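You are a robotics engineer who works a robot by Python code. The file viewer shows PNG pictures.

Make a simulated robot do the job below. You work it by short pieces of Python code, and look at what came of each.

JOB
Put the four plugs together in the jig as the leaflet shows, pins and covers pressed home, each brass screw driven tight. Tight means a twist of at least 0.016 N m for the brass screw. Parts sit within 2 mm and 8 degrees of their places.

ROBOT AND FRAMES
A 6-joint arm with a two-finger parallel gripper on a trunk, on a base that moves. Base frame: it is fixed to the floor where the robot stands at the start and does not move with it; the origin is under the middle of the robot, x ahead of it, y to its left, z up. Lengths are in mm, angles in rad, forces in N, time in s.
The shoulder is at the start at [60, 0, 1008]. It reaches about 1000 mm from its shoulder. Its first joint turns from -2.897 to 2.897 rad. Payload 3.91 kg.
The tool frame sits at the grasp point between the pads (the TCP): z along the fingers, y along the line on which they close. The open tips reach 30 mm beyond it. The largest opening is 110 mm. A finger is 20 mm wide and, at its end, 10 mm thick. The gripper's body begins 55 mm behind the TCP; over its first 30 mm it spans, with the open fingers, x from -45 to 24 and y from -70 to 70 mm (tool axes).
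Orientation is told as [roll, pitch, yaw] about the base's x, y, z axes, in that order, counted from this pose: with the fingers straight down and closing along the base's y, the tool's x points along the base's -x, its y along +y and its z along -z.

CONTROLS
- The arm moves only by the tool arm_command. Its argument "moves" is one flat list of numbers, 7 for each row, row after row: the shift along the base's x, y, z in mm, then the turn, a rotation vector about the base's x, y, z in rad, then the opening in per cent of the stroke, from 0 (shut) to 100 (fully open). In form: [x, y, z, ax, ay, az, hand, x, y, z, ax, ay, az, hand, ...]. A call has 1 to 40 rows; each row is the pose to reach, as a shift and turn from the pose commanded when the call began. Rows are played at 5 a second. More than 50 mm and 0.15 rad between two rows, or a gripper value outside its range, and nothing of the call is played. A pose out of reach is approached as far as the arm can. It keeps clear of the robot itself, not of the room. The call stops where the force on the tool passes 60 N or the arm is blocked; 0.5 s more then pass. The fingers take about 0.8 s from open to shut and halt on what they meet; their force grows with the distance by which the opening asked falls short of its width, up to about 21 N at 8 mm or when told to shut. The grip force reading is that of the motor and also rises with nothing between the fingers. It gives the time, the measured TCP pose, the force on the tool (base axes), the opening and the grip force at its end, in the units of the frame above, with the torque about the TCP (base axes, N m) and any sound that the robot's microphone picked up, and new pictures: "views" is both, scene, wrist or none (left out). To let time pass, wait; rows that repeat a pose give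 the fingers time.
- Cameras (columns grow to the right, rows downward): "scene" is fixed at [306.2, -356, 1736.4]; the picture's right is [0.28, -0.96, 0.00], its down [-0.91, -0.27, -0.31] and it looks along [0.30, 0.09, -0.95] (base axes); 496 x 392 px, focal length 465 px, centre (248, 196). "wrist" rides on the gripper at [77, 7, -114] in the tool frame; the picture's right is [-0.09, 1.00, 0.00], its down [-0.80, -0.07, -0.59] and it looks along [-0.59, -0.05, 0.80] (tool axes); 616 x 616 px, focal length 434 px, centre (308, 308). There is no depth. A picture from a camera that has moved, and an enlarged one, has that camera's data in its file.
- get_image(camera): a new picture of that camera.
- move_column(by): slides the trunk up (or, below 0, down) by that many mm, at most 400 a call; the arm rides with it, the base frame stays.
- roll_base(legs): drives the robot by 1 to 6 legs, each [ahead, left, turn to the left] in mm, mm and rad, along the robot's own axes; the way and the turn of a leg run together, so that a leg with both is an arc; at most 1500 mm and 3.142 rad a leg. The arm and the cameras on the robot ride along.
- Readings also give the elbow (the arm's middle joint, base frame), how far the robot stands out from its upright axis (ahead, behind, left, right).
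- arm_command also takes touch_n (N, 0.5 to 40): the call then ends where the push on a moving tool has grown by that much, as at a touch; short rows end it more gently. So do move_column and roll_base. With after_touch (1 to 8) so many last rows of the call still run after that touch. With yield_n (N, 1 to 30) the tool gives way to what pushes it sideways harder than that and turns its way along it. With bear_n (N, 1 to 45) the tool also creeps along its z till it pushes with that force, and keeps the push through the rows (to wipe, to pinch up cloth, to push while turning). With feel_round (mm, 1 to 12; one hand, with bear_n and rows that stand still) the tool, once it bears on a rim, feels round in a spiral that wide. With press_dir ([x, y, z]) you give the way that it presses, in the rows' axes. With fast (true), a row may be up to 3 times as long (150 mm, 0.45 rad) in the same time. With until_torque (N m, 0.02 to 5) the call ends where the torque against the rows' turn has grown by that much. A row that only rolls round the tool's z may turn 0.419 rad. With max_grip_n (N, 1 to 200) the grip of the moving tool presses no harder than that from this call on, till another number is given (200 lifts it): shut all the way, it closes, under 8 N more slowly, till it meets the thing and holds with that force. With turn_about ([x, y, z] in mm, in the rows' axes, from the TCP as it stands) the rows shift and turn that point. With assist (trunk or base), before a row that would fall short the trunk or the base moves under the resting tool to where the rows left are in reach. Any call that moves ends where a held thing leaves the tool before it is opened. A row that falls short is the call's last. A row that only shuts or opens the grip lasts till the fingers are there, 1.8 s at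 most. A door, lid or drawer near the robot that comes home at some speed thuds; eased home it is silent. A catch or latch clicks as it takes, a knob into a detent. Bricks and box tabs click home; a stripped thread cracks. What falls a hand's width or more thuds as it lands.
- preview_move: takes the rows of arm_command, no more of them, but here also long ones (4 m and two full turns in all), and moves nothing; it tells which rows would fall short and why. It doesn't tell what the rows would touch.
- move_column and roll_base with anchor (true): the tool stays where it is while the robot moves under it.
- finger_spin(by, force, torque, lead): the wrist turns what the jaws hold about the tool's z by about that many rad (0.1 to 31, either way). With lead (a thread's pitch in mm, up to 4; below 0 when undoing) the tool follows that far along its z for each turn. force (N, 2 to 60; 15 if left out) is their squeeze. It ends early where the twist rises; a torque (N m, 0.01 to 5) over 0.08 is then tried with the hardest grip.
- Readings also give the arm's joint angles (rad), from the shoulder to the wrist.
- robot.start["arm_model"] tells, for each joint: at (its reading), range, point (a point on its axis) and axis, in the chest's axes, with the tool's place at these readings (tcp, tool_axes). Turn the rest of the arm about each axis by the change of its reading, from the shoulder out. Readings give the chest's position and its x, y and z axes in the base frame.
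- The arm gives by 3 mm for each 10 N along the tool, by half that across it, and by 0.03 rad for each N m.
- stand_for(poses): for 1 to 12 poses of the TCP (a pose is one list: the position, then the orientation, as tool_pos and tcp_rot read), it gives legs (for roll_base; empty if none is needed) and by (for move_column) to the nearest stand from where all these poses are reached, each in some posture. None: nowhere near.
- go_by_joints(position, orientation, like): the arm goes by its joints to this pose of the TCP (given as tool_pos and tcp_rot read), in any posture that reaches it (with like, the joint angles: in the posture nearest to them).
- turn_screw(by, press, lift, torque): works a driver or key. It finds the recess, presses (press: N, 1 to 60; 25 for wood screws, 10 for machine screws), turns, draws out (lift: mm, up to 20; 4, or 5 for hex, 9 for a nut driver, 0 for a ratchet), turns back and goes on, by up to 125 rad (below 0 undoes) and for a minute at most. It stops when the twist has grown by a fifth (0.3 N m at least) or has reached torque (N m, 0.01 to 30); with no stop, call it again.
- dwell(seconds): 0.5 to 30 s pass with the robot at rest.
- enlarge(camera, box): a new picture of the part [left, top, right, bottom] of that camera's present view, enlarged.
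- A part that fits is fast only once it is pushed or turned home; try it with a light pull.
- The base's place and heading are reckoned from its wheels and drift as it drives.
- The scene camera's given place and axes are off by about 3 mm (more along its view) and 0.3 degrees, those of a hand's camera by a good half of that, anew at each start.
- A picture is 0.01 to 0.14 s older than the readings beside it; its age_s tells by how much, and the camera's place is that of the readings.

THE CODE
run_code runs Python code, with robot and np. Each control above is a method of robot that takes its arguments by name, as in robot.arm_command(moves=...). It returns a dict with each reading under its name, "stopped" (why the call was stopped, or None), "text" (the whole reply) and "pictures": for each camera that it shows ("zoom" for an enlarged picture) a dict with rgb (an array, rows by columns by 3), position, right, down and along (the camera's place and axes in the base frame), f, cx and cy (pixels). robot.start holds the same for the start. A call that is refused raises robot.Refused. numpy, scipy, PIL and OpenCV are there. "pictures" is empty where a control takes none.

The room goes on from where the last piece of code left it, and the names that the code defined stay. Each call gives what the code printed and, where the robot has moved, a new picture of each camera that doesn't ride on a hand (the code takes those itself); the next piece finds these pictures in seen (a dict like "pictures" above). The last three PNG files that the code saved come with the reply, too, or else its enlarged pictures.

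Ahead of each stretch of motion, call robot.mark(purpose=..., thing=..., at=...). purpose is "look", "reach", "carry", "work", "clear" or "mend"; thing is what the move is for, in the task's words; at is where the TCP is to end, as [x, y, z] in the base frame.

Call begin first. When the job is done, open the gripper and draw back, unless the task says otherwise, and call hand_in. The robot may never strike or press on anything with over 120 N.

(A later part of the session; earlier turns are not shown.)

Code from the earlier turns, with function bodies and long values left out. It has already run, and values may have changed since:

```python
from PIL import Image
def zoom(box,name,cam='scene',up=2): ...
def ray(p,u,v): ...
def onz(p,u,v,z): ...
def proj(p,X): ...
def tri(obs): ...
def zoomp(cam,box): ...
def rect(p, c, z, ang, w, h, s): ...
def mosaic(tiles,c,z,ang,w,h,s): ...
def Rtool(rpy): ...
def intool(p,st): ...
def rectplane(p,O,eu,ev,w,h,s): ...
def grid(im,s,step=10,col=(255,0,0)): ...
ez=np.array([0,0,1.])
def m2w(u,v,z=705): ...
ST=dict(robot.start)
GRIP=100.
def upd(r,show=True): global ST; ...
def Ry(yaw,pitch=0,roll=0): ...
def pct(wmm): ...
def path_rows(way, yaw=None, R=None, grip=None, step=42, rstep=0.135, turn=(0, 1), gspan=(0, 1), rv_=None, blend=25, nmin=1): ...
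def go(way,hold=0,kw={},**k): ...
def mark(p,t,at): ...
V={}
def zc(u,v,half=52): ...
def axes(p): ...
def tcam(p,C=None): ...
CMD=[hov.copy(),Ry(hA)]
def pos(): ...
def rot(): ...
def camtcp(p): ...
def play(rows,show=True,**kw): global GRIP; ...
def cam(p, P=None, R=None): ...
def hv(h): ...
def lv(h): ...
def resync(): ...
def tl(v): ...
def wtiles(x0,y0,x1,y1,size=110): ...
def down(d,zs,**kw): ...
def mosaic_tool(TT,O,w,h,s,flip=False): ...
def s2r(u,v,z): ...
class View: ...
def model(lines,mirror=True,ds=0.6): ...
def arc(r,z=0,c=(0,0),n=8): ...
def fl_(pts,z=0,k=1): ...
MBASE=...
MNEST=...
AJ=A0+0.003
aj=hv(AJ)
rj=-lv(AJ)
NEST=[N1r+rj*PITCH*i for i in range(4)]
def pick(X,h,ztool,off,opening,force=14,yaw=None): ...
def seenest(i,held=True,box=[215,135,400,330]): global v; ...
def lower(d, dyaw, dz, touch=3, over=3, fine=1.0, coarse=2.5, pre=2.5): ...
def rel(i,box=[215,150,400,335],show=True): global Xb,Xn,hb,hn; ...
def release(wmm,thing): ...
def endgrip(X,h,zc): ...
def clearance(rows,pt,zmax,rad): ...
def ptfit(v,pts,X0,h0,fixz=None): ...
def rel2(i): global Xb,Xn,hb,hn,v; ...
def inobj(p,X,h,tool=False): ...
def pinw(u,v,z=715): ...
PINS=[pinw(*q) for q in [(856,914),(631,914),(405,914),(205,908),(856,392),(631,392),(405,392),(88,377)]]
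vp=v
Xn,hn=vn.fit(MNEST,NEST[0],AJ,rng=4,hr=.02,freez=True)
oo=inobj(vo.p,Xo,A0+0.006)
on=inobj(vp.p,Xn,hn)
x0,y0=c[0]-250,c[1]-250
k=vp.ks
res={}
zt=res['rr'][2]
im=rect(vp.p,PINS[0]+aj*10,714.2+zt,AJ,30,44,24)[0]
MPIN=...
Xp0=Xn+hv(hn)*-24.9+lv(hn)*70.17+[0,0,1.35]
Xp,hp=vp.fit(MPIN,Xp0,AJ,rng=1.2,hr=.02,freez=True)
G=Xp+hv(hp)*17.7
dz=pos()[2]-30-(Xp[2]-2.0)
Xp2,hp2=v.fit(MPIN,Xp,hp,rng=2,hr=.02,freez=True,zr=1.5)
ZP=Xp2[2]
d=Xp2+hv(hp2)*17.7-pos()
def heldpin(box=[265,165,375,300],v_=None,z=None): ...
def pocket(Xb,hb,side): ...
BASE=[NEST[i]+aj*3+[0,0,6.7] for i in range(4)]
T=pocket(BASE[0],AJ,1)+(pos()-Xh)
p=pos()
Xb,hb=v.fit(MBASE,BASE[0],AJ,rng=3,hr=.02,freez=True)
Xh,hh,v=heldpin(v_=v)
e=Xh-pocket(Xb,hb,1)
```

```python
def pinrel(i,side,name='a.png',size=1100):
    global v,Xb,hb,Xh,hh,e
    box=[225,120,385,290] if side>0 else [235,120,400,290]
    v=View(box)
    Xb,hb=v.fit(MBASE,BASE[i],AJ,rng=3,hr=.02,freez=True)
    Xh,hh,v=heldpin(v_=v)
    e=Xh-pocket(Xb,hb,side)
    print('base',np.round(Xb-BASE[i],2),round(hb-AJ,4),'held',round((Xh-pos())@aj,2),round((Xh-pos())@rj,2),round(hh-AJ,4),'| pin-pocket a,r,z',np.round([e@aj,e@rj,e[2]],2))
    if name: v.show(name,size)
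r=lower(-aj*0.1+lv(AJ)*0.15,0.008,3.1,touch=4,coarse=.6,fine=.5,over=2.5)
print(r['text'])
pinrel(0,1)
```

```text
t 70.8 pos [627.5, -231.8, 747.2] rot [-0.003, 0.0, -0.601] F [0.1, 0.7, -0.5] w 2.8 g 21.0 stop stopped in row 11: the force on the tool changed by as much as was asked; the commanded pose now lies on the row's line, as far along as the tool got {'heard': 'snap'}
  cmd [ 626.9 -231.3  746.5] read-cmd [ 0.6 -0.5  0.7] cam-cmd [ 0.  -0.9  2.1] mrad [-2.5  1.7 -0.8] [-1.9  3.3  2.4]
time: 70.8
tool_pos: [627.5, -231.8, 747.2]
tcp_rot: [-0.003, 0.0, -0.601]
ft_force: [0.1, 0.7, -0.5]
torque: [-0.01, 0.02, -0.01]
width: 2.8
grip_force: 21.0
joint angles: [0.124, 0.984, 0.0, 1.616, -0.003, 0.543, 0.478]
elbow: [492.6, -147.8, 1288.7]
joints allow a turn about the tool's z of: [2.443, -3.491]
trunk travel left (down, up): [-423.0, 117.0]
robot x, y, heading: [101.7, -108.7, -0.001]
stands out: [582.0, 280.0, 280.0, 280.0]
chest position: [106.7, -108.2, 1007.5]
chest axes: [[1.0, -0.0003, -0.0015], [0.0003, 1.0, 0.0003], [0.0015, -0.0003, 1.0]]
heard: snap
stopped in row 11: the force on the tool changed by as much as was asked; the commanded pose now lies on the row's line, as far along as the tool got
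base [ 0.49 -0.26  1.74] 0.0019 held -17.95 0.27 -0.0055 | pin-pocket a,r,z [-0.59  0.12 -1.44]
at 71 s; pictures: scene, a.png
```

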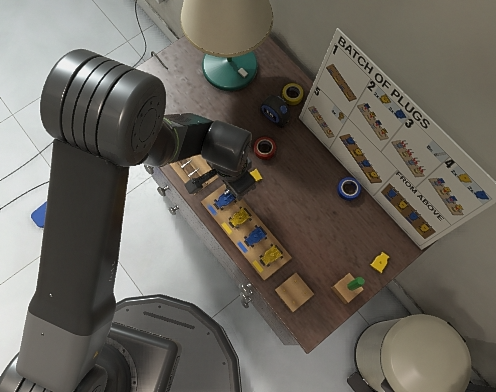

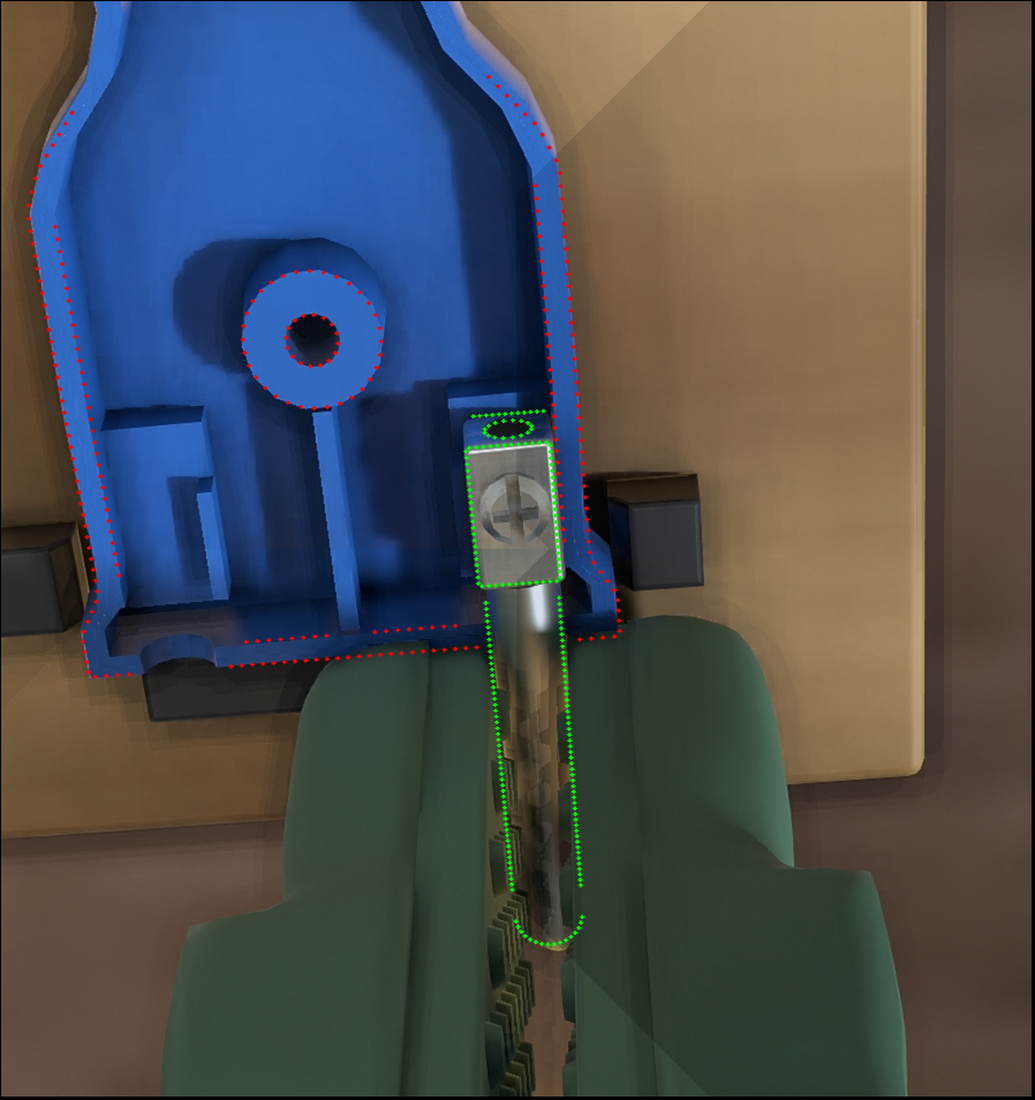

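```python
mark('work','pin',pos()+[0,0,1.5])
r=play([[0,0,1,0,0,0,GRIP],[0,0,2,0,0,0,GRIP],[0,0,2,0,0,0,GRIP],[0,0,2,0,0,0,GRIP]])
pinrel(0,1)
Xn,hn=v.fit(MNEST,NEST[0]+[0,0,1],AJ,rng=3,hr=.02,freez=True);print(Xn-NEST[0],(Xb-Xn)[2])
```

```text
t 71.6 pos [626.8, -230.8, 749.3] rot [-0.003, 0.0, -0.601] F [-0.9, -0.4, 0.8] w 2.8 g 20.8 stop None {'mean force': [-0.28, 0.22, 0.4]}
  cmd [ 626.9 -231.3  749.4] read-cmd [-0.1  0.5 -0.1] cam-cmd [-1.7 -0.9  1.5] mrad [-2.5  1.7 -0.8] [-2.8  4.8  1.1]
base [ 0.5  -0.28  3.7 ] 0.0021 held -17.96 0.27 -0.0052 | pin-pocket a,r,z [-0.61  0.11 -1.4 ]
[-1.43088955 -3.50436383 -5.57045136] 15.966664992995561
at 72 s; pictures: scene, a.png
```

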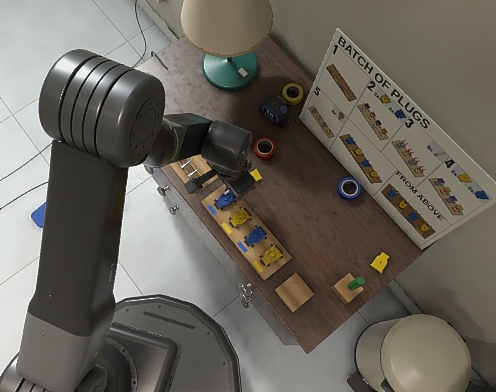

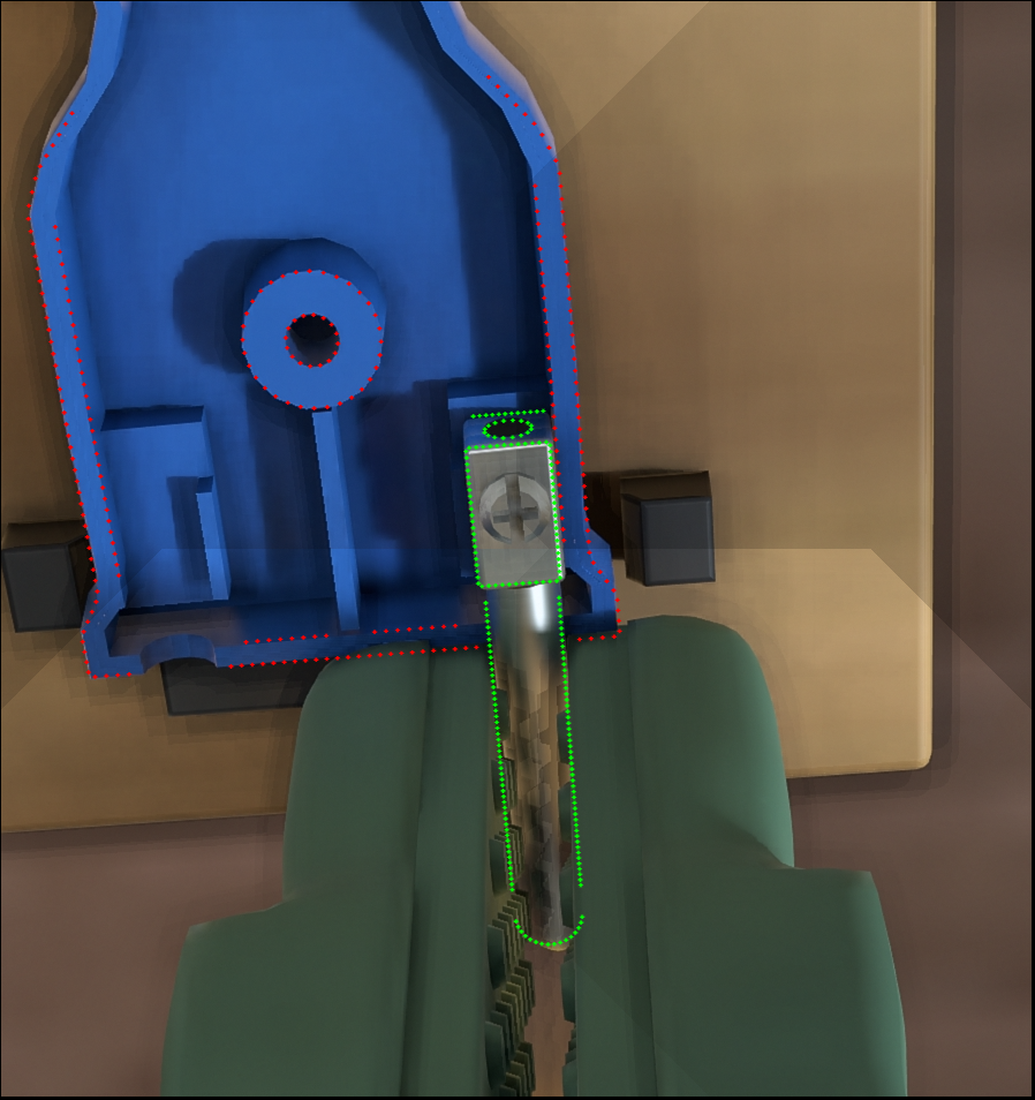

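```python
r=lower(lv(AJ)*0.5,0,2.0,touch=3,coarse=.7,fine=.6,over=2)
def pinrel(i,side,name='a.png',size=1000):
    global v,Xb,hb,Xh,hh,e
    box=[230,75,385,290] if side>0 else [245,75,400,290]
    v=View(box)
    Xb,hb=v.fit(MBASE,BASE[i],AJ,rng=3,hr=.02,freez=True)
    Xh,hh,v=heldpin(v_=v)
    e=Xh-pocket(Xb,hb,side)
    print('base',np.round(Xb-BASE[i],2),round(hb-AJ,4),'held',round((Xh-pos())@aj,2),round((Xh-pos())@rj,2),round(hh-AJ,4),'| pin-pocket a,r,z',np.round([e@aj,e@rj,e[2]],2))
    if name: v.show(name,size)
def overpin(k,rel_=True):
    global v,Xp,hp
    if rel_:
        mark('clear','pin',pos()+[0,0,20])
        play([[0,0,0,0,0,0,pct(8)],[0,0,0,0,0,0,pct(8)]],show=False)
        vv=View([215,60,410,300]);V['after']=vv
    G=PINS[k]+aj*17.7;G[2]=ZP+28.4+7
    mark('reach','pin',G-[0,0,7])
    p=pos()
    go([p+[0,0,20],G+[0,0,16],G],yaw=AJ,grip=pct(14),gspan=(0.3,0.7),step=30)
    v=View([250,150,370,290])
    X0=PINS[k].copy();X0[2]=ZP+0.5*(ST['tool_pos'][2]+camtcp(ST['pictures']['wrist'])[0][2]-1-2*pos()[2])*-1
    Xp,hp=v.fit(MPIN,X0,AJ,rng=4,hr=.04);print('pin',np.round(Xp-PINS[k],2),round(hp-AJ,4),round(v.sc,4));v.show('b.png',800)
overpin(1)
vv=V['after'];Xn,hn=vv.fit(MNEST,NEST[0],AJ,rng=3,hr=.02,freez=True);Xb,hb=vv.fit(MBASE,BASE[0],AJ,rng=3,hr=.02,freez=True)
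Xh,hh=vv.fit(MPIN,pocket(Xb,hb,1),AJ,rng=2,hr=.02)
print((Xb-Xn)@aj-3,(Xb-Xn)@rj,(Xb-Xn)[2],'pin',(Xh-pocket(Xb,hb,1))@aj,(Xh-pocket(Xb,hb,1))@rj,vv.P[2]-Xb[2]);vv.show('a.png')
```

```text
t 73.7 pos [626.5, -233.0, 747.8] rot [-0.002, 0.0, -0.601] F [1.9, 1.2, 0.0] w 2.8 g 20.7 stop stopped in row 6: the force on the tool changed by as much as was asked; the commanded pose now lies on the row's line, as far along as the tool got {}
  cmd [ 627.2 -230.9  745.7] read-cmd [-0.7 -2.1  2.1] cam-cmd [-0.9 -2.3  1.2] mrad [-1.7  1.1 -0.8] [-3.4  2.6  1.4]
t 76.6 pos [646.5, -135.9, 748.6] rot [-0.002, 0.0, -0.609] F [0.2, -0.3, -0.4] w 13.3 g 0.2 stop None {}
  cmd [ 645.9 -136.8  748.8] read-cmd [ 0.6  0.9 -0.2] cam-cmd [ 0.7 -0.6  2.6] mrad [-1.6  1.1 -0.8] [-6.3 -0.2  1.9]
pin [ 0.67 -0.09 -2.35] -0.0004 0.0399
-0.3328369569314207 0.7167316826687858 6.725350974097182 pin -1.0645750237515168 0.026114122014164375 28.1713223081224
at 77 s; pictures: scene, b.png, a.png
```

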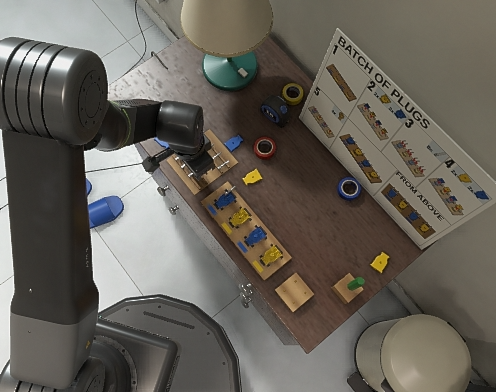

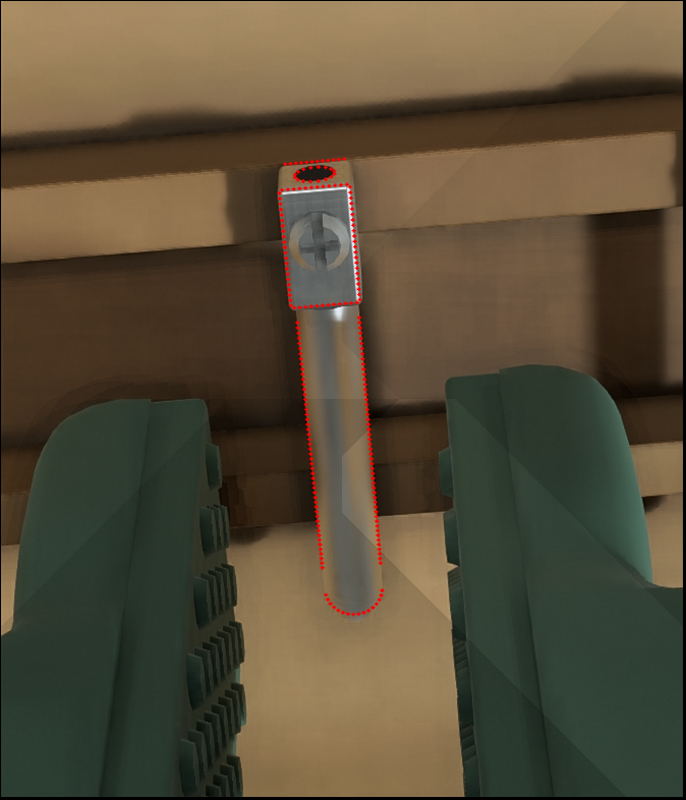

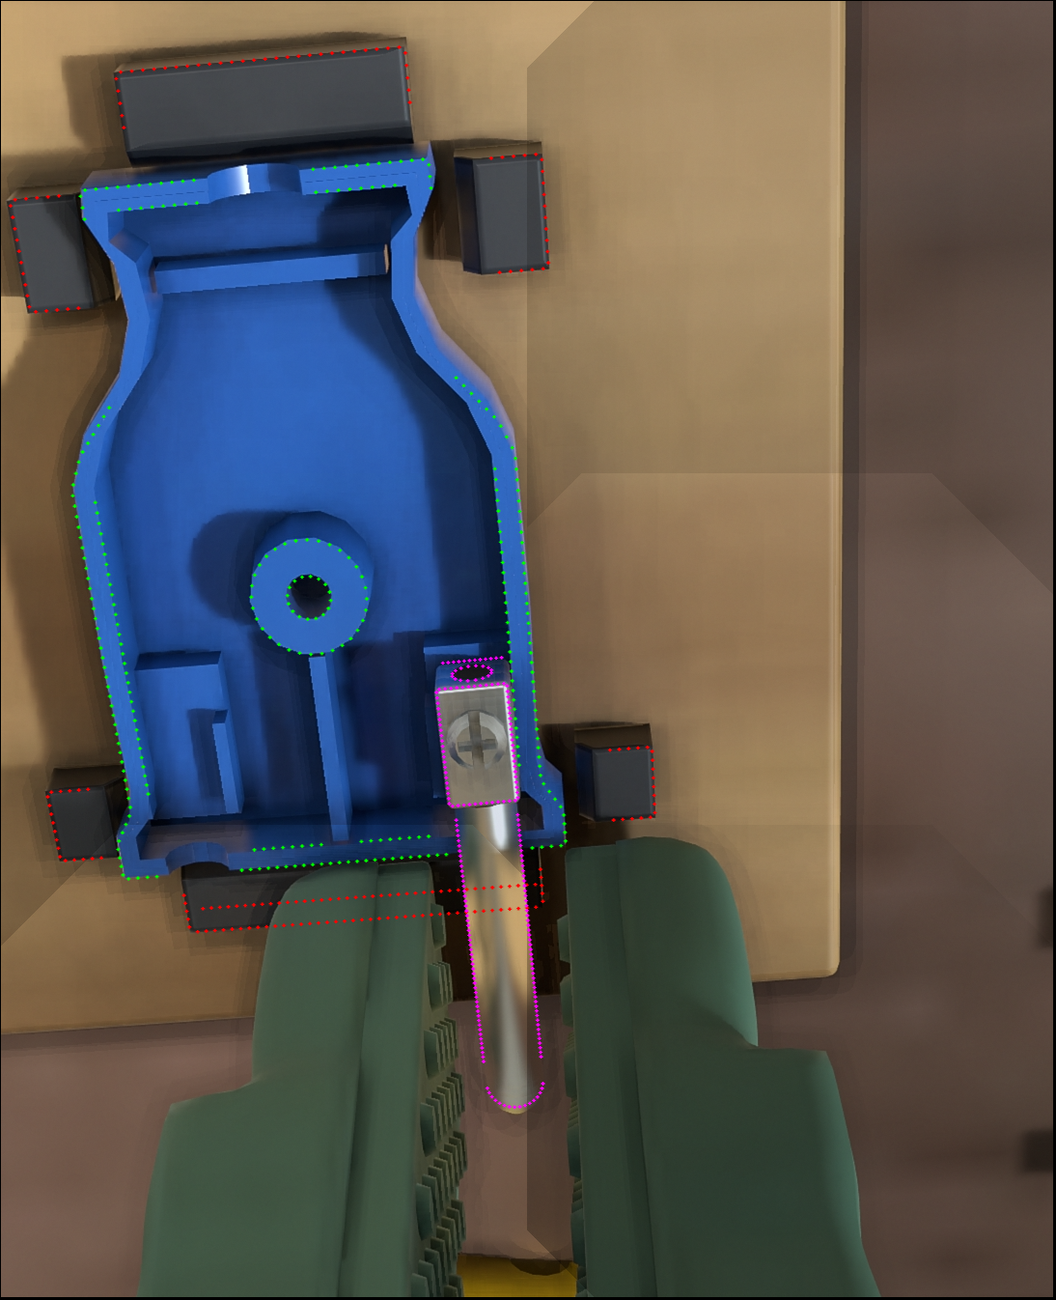

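```python
def pocket(Xb,hb,side): return Xb+hv(hb)*9.8+lv(hb)*9.42*side
ZT=28.1
def heldpin(box=[265,165,375,300],v_=None,z=None):
    vv=View(box) if v_ is None else v_
    yaw=rot().as_euler('xyz')[2]
    X,h=vv.fit(MPIN,pos()-hv(yaw)*18.2-[0,0,ZT],yaw-0.003,rng=2.0,hr=0,freeh=False)
    return X,h,vv
def takepin():
    global v
    G=Xp+hv(hp)*18.3
    d=G-pos();dz=pos()[2]-30-(Xp[2]-2.0)
    r=lower(d,hp-rot().as_euler('xyz')[2],dz,touch=2.5,coarse=2.5,pre=1.5,fine=.7,over=3)
    assert r['stopped']
    v=View([265,160,365,290]);X2,h2=v.fit(MPIN,np.r_[Xp[:2],pos()[2]-27.9],hp,rng=2.4,hr=.02)
    d=X2+hv(h2)*18.3-pos();print('off a,r',round(d@aj,2),round(d@rj,2),round(v.sc,4))
    assert v.sc>0.025 and np.linalg.norm(d[:2])<3
    d=aj*(d@aj if abs(d@aj)>.7 else 0)+rj*(d@rj if abs(d@rj)>.5 else 0)*.8;d[2]=0.2
    return play([[*d,0,0,0,pct(10)],[*d,0,0,0,0]],max_grip_n=200)
def carrypin(i,side):
    Xh,hh,vv=heldpin()
    T=pocket(BASE[i],AJ,side)+(pos()-Xh);T[2]=BASE[i][2]+ZT+5.5
    mark('carry','pin',T-[0,0,5.5])
    p=pos()
    go([p+[0,0,24],T+[0,0,15],T],yaw=AJ+0.004,step=30)
    pinrel(i,side)
takepin();carrypin(0,-1)
```

```text
t 79.2 pos [647.2, -137.1, 740.7] rot [-0.002, 0.0, -0.609] F [-0.2, 0.5, 0.2] w 13.3 g 0.0 stop stopped in row 11: the force on the tool changed by as much as was asked; the commanded pose now lies on the row's line, as far along as the tool got {}
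  cmd [ 647.1 -137.2  738.2] read-cmd [0.1 0.1 2.5] cam-cmd [-2.4 -1.1  4.4] mrad [-1.6  1.1 -0.4] [-5.3  1.9 -0.2]
off a,r 0.84 -0.69 0.0401
t 79.9 pos [647.8, -136.8, 741.8] rot [0.001, -0.002, -0.607] F [0.3, -0.3, 0.2] w 2.5 g 21.1 stop None {}
  cmd [ 648.1 -137.2  741.3] read-cmd [-0.3  0.4  0.5] cam-cmd [-1.3 -0.1  1.7] mrad [-0.3 -2.2  1.6] [-3.9 -5.1  3.2]
t 81.7 pos [617.6, -247.2, 751.4] rot [0.001, -0.002, -0.607] F [-1.0, -0.2, -0.1] w 2.5 g 21.2 stop None {}
  cmd [ 616.  -246.9  752.3] read-cmd [ 1.6 -0.3 -0.9] cam-cmd [ 1.1 -1.   0.4] mrad [-0.3 -2.2 -2.8] [-3.1 -4.9 -2. ]
base [-1.63 -1.04  0.84] 0.0049 held -18.23 0.17 0.001 | pin-pocket a,r,z [ 0.77 -1.62  4.66]
at 82 s; pictures: scene, a.png
```

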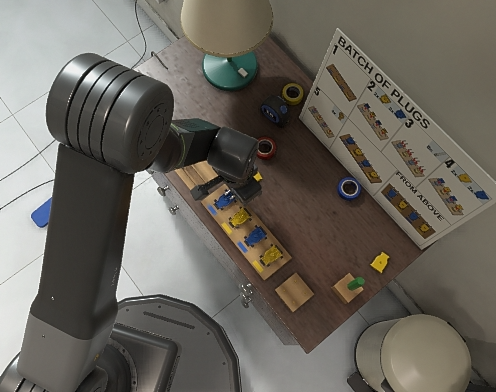

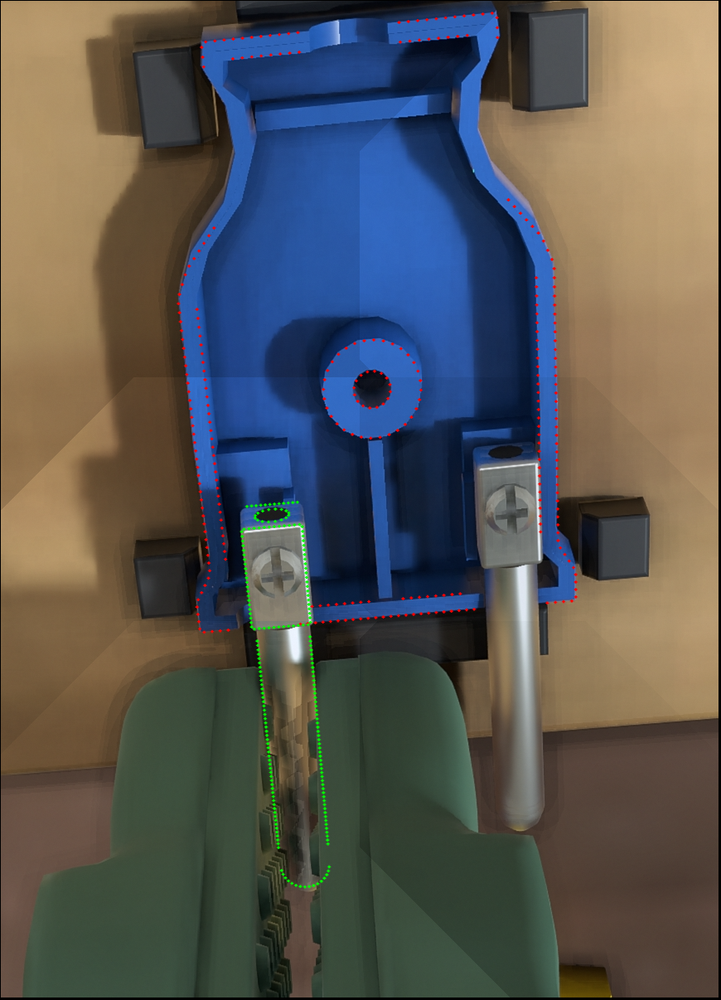

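```python
def nudge(i,side,zt=3.2,g=0.9):
    d=-e*g;d[2]=min(0,zt-e[2])
    play([[*d,0,0,0,GRIP]])
    pinrel(i,side)
nudge(0,-1)
```

```text
t 82.2 pos [615.9, -248.6, 750.4] rot [0.001, -0.002, -0.607] F [-1.1, 0.3, 0.0] w 2.5 g 21.3 stop None {}
  cmd [ 614.6 -247.7  750.8] read-cmd [ 1.3 -0.9 -0.4] cam-cmd [ 0.7 -1.2  0.8] mrad [-0.3 -2.2 -2.8] [-1.4 -3.6 -2.8]
base [-0.92 -0.63  0.68] 0.0062 held -18.22 0.17 0.001 | pin-pocket a,r,z [-0.27  0.59  3.36]
at 82 s; pictures: scene, a.png
```

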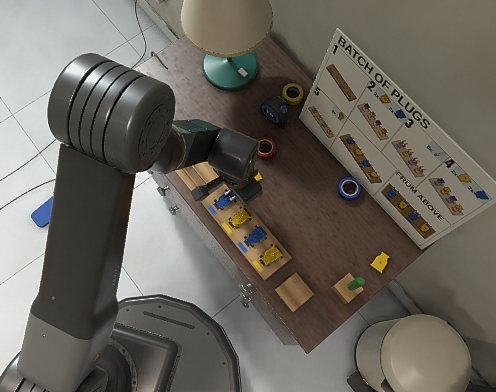

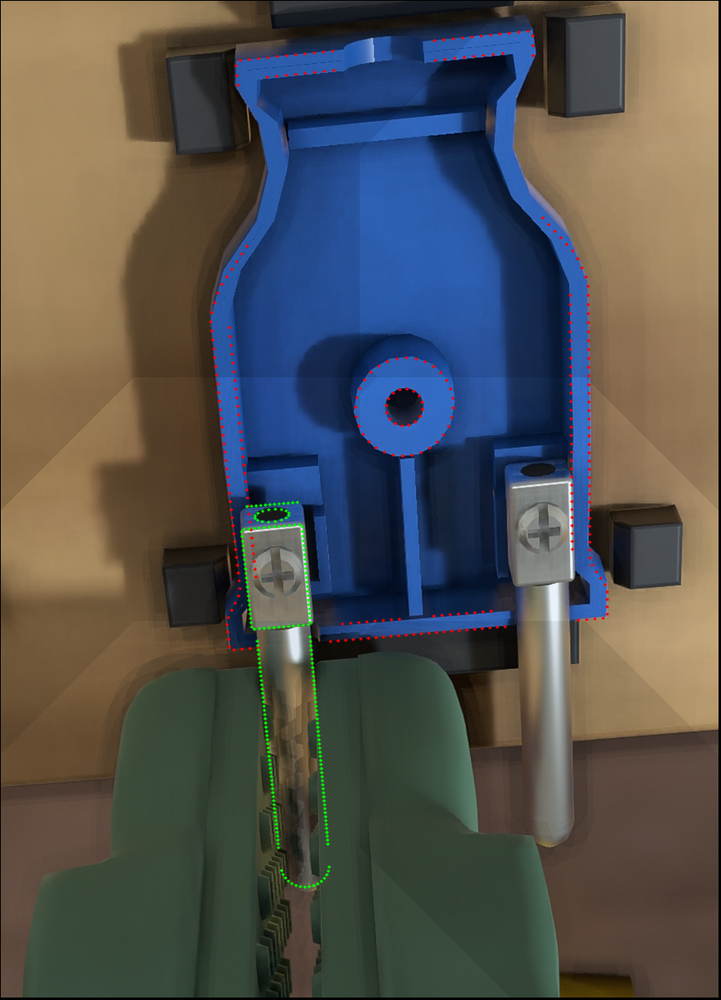

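```python
def presspin(i,side,g=0.7,touch=4.5):
    mark('work','pin',pos()-[0,0,e[2]])
    d=-e*g
    r=lower(d,0,e[2],touch=touch,coarse=.7,fine=.55,over=3.5)
    pinrel(i,side)
    return r
r=presspin(0,-1)
```

```text
t 84.1 pos [613.8, -248.8, 749.8] rot [0.002, -0.004, -0.609] F [0.3, 0.9, 0.7] w 2.5 g 21.2 stop stopped in row 7: the force on the tool changed by as much as was asked; the commanded pose now lies on the row's line, as far along as the tool got {}
  cmd [ 615.  -247.4  744.1] read-cmd [-1.2 -1.4  5.7] cam-cmd [-0.5 -1.9  6.3] mrad [-0.6 -4.4 -4.8] [-3.7 -4.8 -3.2]
base [ 0.19 -0.19  0.62] 0.0038 held -18.23 0.16 0.001 | pin-pocket a,r,z [-0.73  1.14  2.17]
at 84 s; pictures: scene, a.png
```

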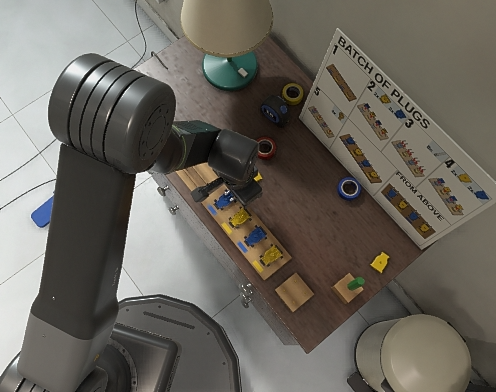

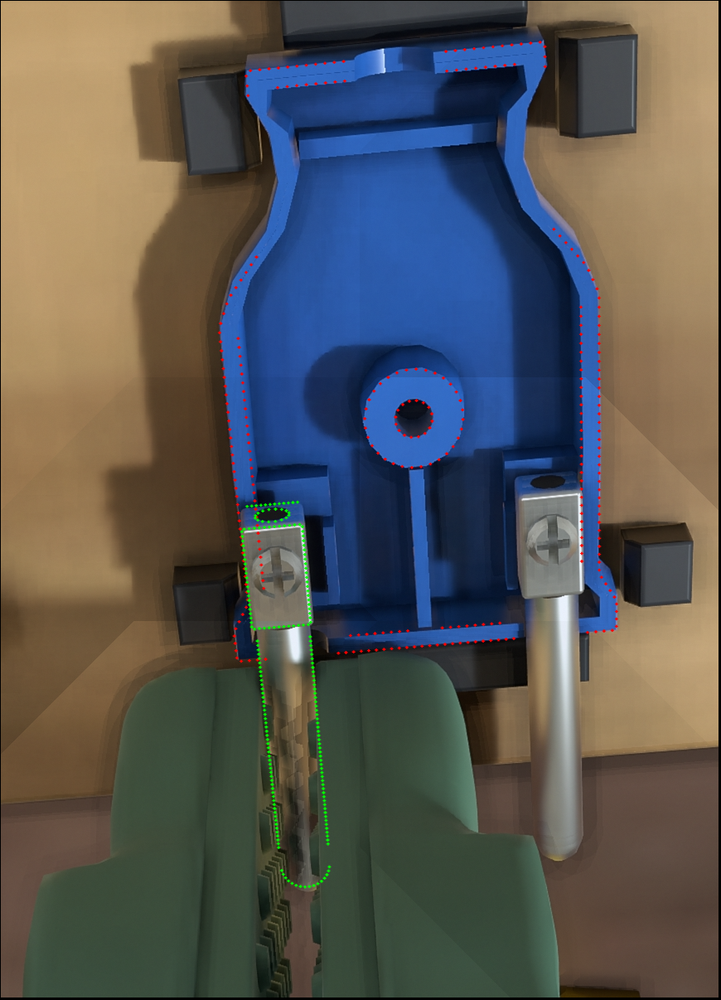

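```python
def slidein(i,side,touch=7,extra=0.3):
    lat=-(e@rj);s=np.sign(lat);da=-(e@aj)*0.7
    prof=[(lat*.5,.3),(lat,.6),(lat+s*extra,1.1),(lat+s*extra*.5,1.7)]+[(lat,z) for z in np.arange(2.3,e[2]+3.6,.6)]
    rows=[[*(rj*l+aj*da*min(1,(n+1)/2)-ez*z),0,0,0,GRIP] for n,(l,z) in enumerate(prof)]
    r=play(rows,touch_n=touch)
    if r['stopped']:
        cp,_=camtcp(r['pictures']['wrist']);CMD[0][2]=(r['tool_pos'][2]+cp[2]-1.0)/2
    pinrel(i,side);return r
r=slidein(0,-1)
```

```text
t 86.4 pos [616.2, -246.9, 746.5] rot [0.003, -0.001, -0.608] F [-0.7, -0.5, 5.8] w 2.5 g 20.5 stop None {'heard': 'snap'}
  cmd [ 616.  -246.8  744.3] read-cmd [ 0.2 -0.1  2.2] cam-cmd [-0.9 -0.4  2.6] mrad [ 1.9 -2.5 -3.8] [-2.7 -4.6 -2.1]
base [ 0.6  -0.51 -2.28] 0.0052 held -17.94 0.33 0.001 | pin-pocket a,r,z [-0.46  0.16 -0.24]
at 86 s; pictures: scene, a.png
```

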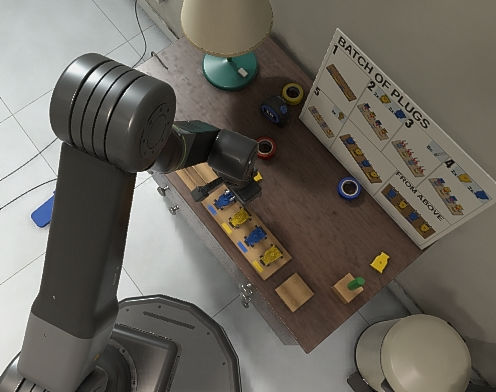

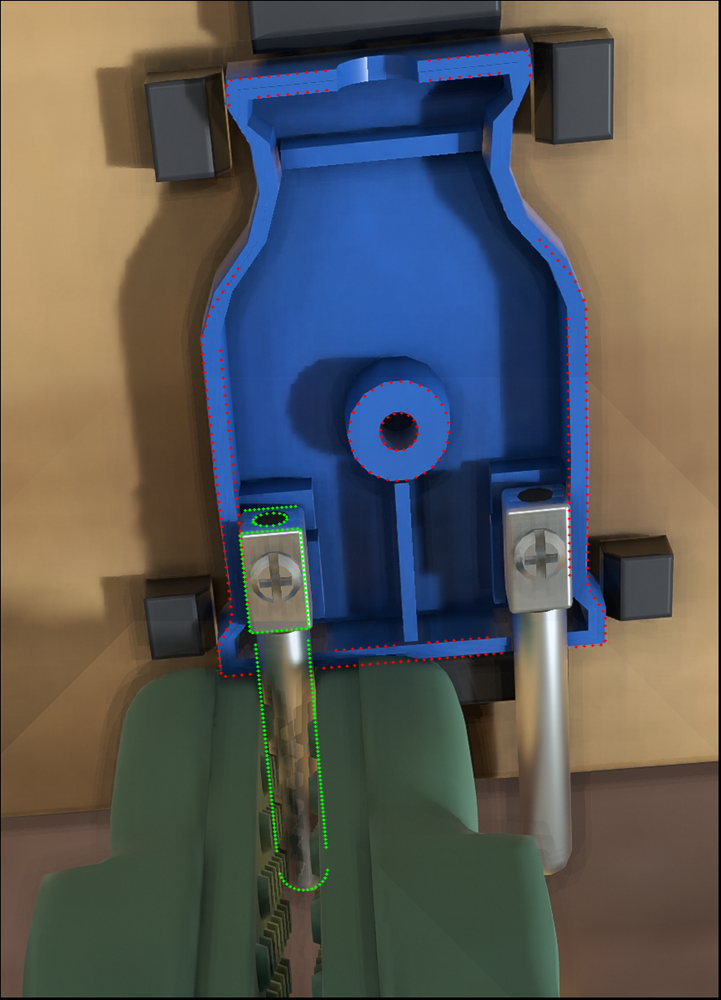

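```python
def pocket(Xb,hb,side): return Xb+hv(hb)*9.5+lv(hb)*9.42*side
HO=18.7
def heldpin(box=[265,165,375,300],v_=None,z=None):
    vv=View(box) if v_ is None else v_
    yaw=rot().as_euler('xyz')[2]
    X,h=vv.fit(MPIN,pos()-hv(yaw)*HO-[0,0,ZT],yaw-0.003,rng=2.0,hr=0,freeh=False)
    return X,h,vv
def zmeas(): return (ST['tool_pos'][2]+camtcp(ST['pictures']['wrist'])[0][2]-1.0)/2
def letgo(wmm,thing):
    mark('clear',thing,pos()+[0,0,20])
    up=max(0,ST['ft_force'][2])*0.33
    return play([[0,0,up,0,0,0,pct(wmm)],[0,0,up,0,0,0,pct(wmm)]],show=False)
def overpin(k):
    global v,Xp,hp
    G=PINS[k]+aj*HO;G[2]=ZP+28.4+6
    mark('reach','pin',G-[0,0,6])
    p=pos()
    go([p+[0,0,20],G+[0,0,16],G],yaw=AJ,grip=pct(14),gspan=(0.3,0.7),step=35)
    v=View([250,150,370,290])
    X0=PINS[k].copy();X0[2]=ZP-(zmeas()-pos()[2])
    Xp,hp=v.fit(MPIN,X0,AJ,rng=4,hr=.04);print('pin',np.round(Xp-PINS[k],2),round(hp-AJ,4),round(v.sc,4));v.show('b.png',700)
    assert v.sc>0.028
def takepin():
    global v
    G=Xp+hv(hp)*HO
    d=G-pos();dz=pos()[2]-30-(Xp[2]-2.0)
    r=lower(d,hp-rot().as_euler('xyz')[2],dz,touch=2.5,coarse=2.5,pre=0.5,fine=.8,over=4)
    assert r['stopped']
    v=View([265,160,365,290]);X2,h2=v.fit(MPIN,np.r_[Xp[:2],pos()[2]-27.9],hp,rng=2.4,hr=.02)
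    d=X2+hv(h2)*HO-pos();print('off a,r',round(d@aj,2),round(d@rj,2),round(v.sc,4))
    assert v.sc>0.025 and np.linalg.norm(d[:2])<3
    d=aj*(d@aj if abs(d@aj)>.6 else 0)*.8+rj*(d@rj if abs(d@rj)>.5 else 0)*.8;d[2]=0.2
    r=play([[*d,0,0,0,pct(10)],[*d,0,0,0,0]],max_grip_n=200)
    assert 1.5<r['width']<4.5
def carrypin(i,side):
    Xh,hh,vv=heldpin()
    T=pocket(BASE[i],AJ,side)+(pos()-Xh);T[2]=BASE[i][2]+ZT+5.2
    mark('carry','pin',T-[0,0,5.2])
    p=pos()
    go([p+[0,0,24],T+[0,0,17],T],yaw=AJ+0.004,step=35)
    pinrel(i,side)
def snapped(r): return 'snap' in str(r.get('heard',''))
def fitpin(i,side):
    assert np.linalg.norm(e[:2])<3.5 and 2.5<e[2]<8
    r=presspin(i,side,g=0.8,touch=5)
    if not snapped(r) and 1.2<e[2]<3 and abs(e@rj)>0.15:
        r=slidein(i,side)
    print('SNAP' if snapped(r) else 'NO SNAP');return snapped(r)
letgo(8,'pin');overpin(2);takepin();carrypin(1,1);ok=fitpin(1,1)
```

```text
t 88.9 pos [663.3, -114.3, 746.7] rot [0.0, -0.002, -0.608] F [-0.9, -0.7, 0.9] w 13.4 g 0.0 stop None {}
  cmd [ 662.8 -114.4  747.8] read-cmd [ 0.5  0.1 -1.1] cam-cmd [-1.2 -1.2 -0.9] mrad [-1.1 -1.6  0.2] [-3.1 -1.   1. ]
pin [ 1.95  0.1  -0.15] -0.0014 0.0401
t 90.9 pos [664.4, -114.2, 742.0] rot [0.001, -0.002, -0.608] F [-1.0, -0.3, 0.4] w 13.4 g 0.0 stop stopped in row 8: the force on the tool changed by as much as was asked; the commanded pose now lies on the row's line, as far along as the tool got {}
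  cmd [ 664.7 -114.3  738.9] read-cmd [-0.3  0.1  3.1] cam-cmd [-0.9 -1.1  4. ] mrad [-0.3 -2.2  1.6] [-3.3 -1.3  3.2]
off a,r -0.61 0.68 0.0402
t 91.4 pos [664.0, -114.5, 741.9] rot [0.001, 0.0, -0.608] F [-0.4, -1.0, -0.2] w 2.9 g 21.2 stop None {}
  cmd [ 664.  -114.5  742.1] read-cmd [-0.   0.  -0.2] cam-cmd [-0.6 -1.1  0.6] mrad [ 0.8 -0.6  1.6] [-3.6  0.5  3.2]
t 93.4 pos [594.4, -279.1, 752.0] rot [0.001, 0.0, -0.606] F [0.4, -0.2, 0.5] w 2.9 g 20.9 stop None {}
  cmd [ 595.7 -276.6  752. ] read-cmd [-1.3 -2.5 -0. ] cam-cmd [-0.5 -2.2  1.2] mrad [ 0.8 -0.6 -1.8] [-2.  -0.9 -1.4]
base [1.05 1.45 0.29] 0.0022 held -18.95 0.39 0.001 | pin-pocket a,r,z [-0.01  1.87  4.91]
t 97.1 pos [595.7, -276.6, 745.8] rot [0.0, 0.0, -0.608] F [-0.5, -0.2, 2.0] w 2.9 g 20.8 stop stopped in row 15: the force on the tool changed by as much as was asked; the commanded pose now lies on the row's line, as far along as the tool got {}
  cmd [ 596.6 -275.4  743.9] read-cmd [-0.9 -1.2  1.9] cam-cmd [ 0.  -1.5  3. ] mrad [-0.   0.  -3.8] [-3.6  0.9 -2.6]
base [ 0.75  0.9  -0.07] -0.0003 held -18.83 0.38 0.001 | pin-pocket a,r,z [ 0.02 -0.28 -0.92]
NO SNAP
at 97 s; pictures: scene, b.png, a.png
```

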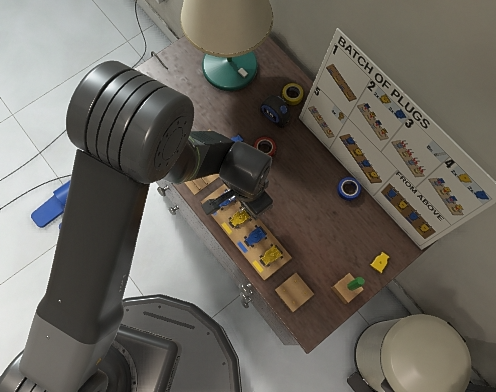

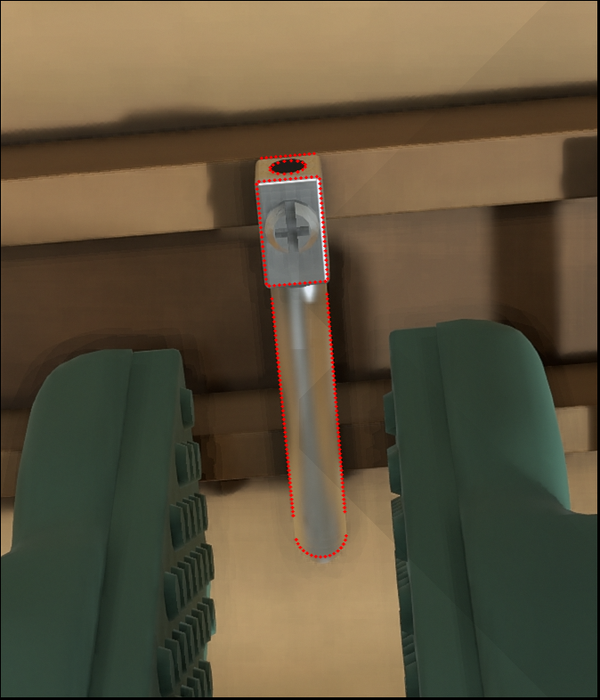

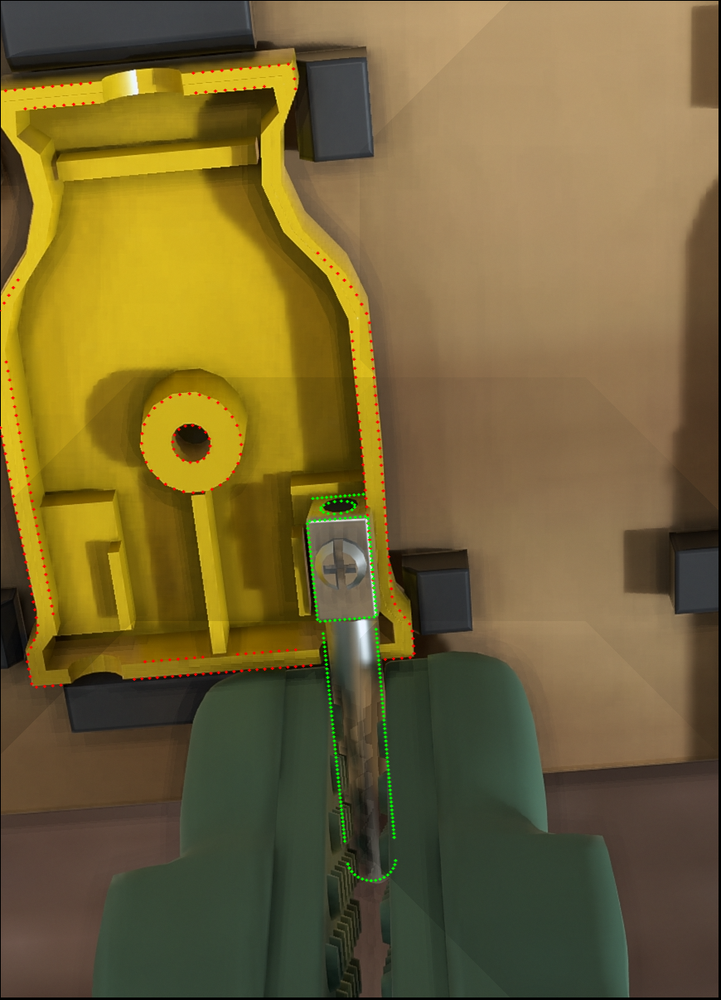

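```python
z=zc(303,200,52);Image.fromarray(z['rgb']).resize((1232,1232),Image.LANCZOS).save('a.png')
print(ST['text'])
```

```text
time: 97.1
tool_pos: [595.7, -276.6, 745.8]
tcp_rot: [0.0, 0.0, -0.608]
ft_force: [-0.5, -0.2, 2.0]
torque: [0.03, 0.06, -0.01]
width: 2.9
grip_force: 20.8
joint angles: [0.23, 0.974, 0.0, 1.665, -0.002, 0.503, 0.379]
elbow: [482.9, -182.0, 1289.0]
joints allow a turn about the tool's z of: [2.618, -3.316]
trunk travel left (down, up): [-423.0, 117.0]
robot x, y, heading: [101.7, -108.7, -0.001]
stands out: [560.0, 280.0, 280.0, 280.0]
chest position: [106.0, -108.1, 1007.5]
chest axes: [[1.0, -0.0003, -0.0013], [0.0003, 1.0, 0.0005], [0.0013, -0.0005, 1.0]]
stopped in row 15: the force on the tool changed by as much as was asked; the commanded pose now lies on the row's line, as far along as the tool got
at 97 s; pictures: a.png
```

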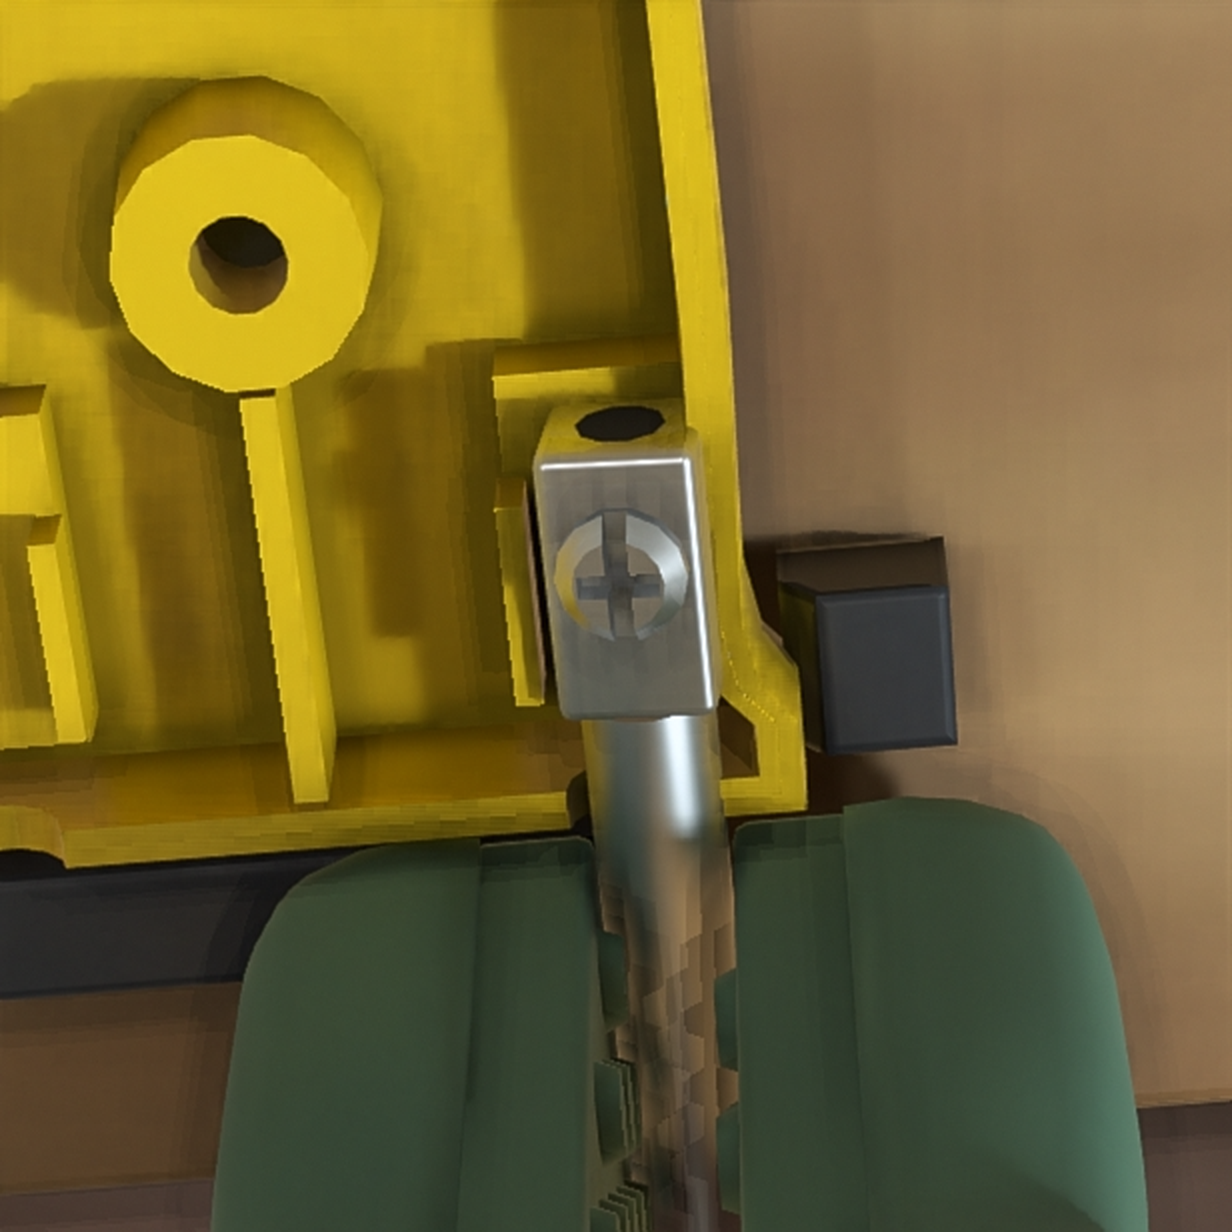

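```python
d=rj*0.4
r=play([[*d[:2],0,0,0,0,GRIP]]+[[*d[:2],-z,0,0,0,GRIP] for z in (.7,1.4,2.1,2.8,2.8)])
print(r['torque'])
pinrel(1,1,name=None)
z=zc(303,200,52);Image.fromarray(z['rgb']).resize((1000,1000),Image.LANCZOS).save('a.png')
```

```text
t 98.3 pos [595.3, -276.9, 745.6] rot [0.001, 0.0, -0.608] F [0.9, 0.1, 8.0] w 2.9 g 21.1 stop None {}
  cmd [ 596.3 -275.7  743. ] read-cmd [-1.  -1.2  2.6] cam-cmd [-0.1 -1.5  3.6] mrad [ 0.8 -0.6 -3.8] [-2.9  0.6 -2.5]
[0.02, 0.05, -0.02]
base [ 0.78  0.69 -2.68] -0.0014 held -18.85 0.38 0.001 | pin-pocket a,r,z [-0.14 -0.06 -1.11]
at 98 s; pictures: scene, a.png
```

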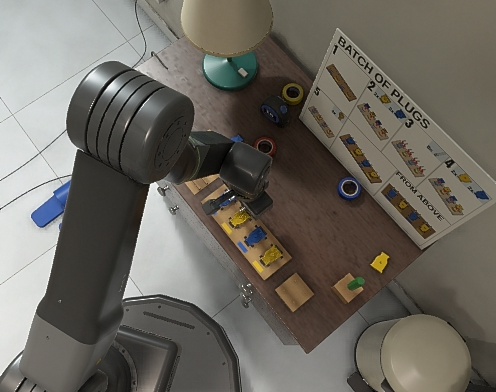

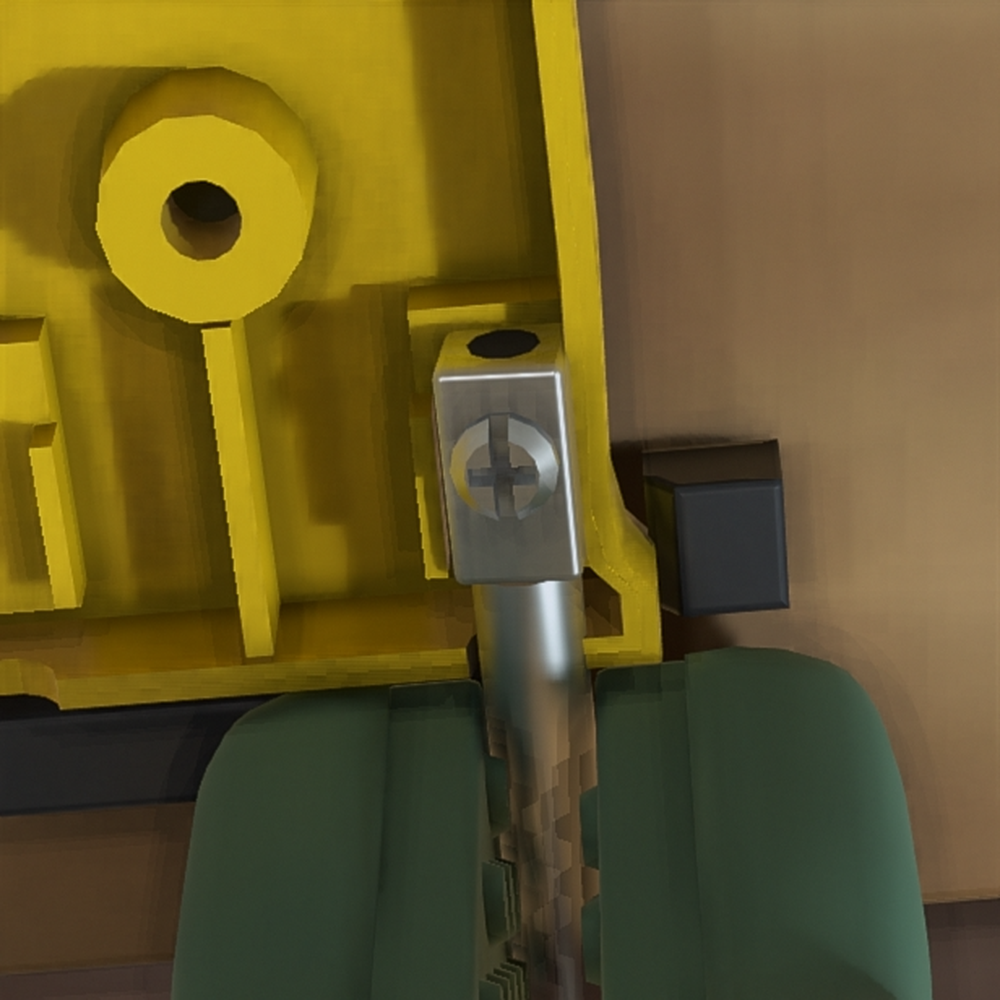

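```python
r=letgo(8,'pin');upd(r)
pinrel(1,1,name=None)
z=zc(303,215,70);Image.fromarray(z['rgb']).resize((1100,1100),Image.LANCZOS).save('a.png')
```

```text
t 99.2 pos [594.9, -276.2, 745.9] rot [-0.001, 0.005, -0.608] F [-0.2, 0.3, 0.2] w 11.7 g 0.0 stop stopped in row 2: the force on the tool passed its limit at 87 N (the readings are from after the stop); the commanded pose is now the measured one {}
base [ 1.29  1.08 -0.04] -0.0037 held -18.2 -0.17 0.001 | pin-pocket a,r,z [ 0.29 -0.02 -1.11]
at 99 s; hardest force stop 87 N; pictures: scene, a.png
```

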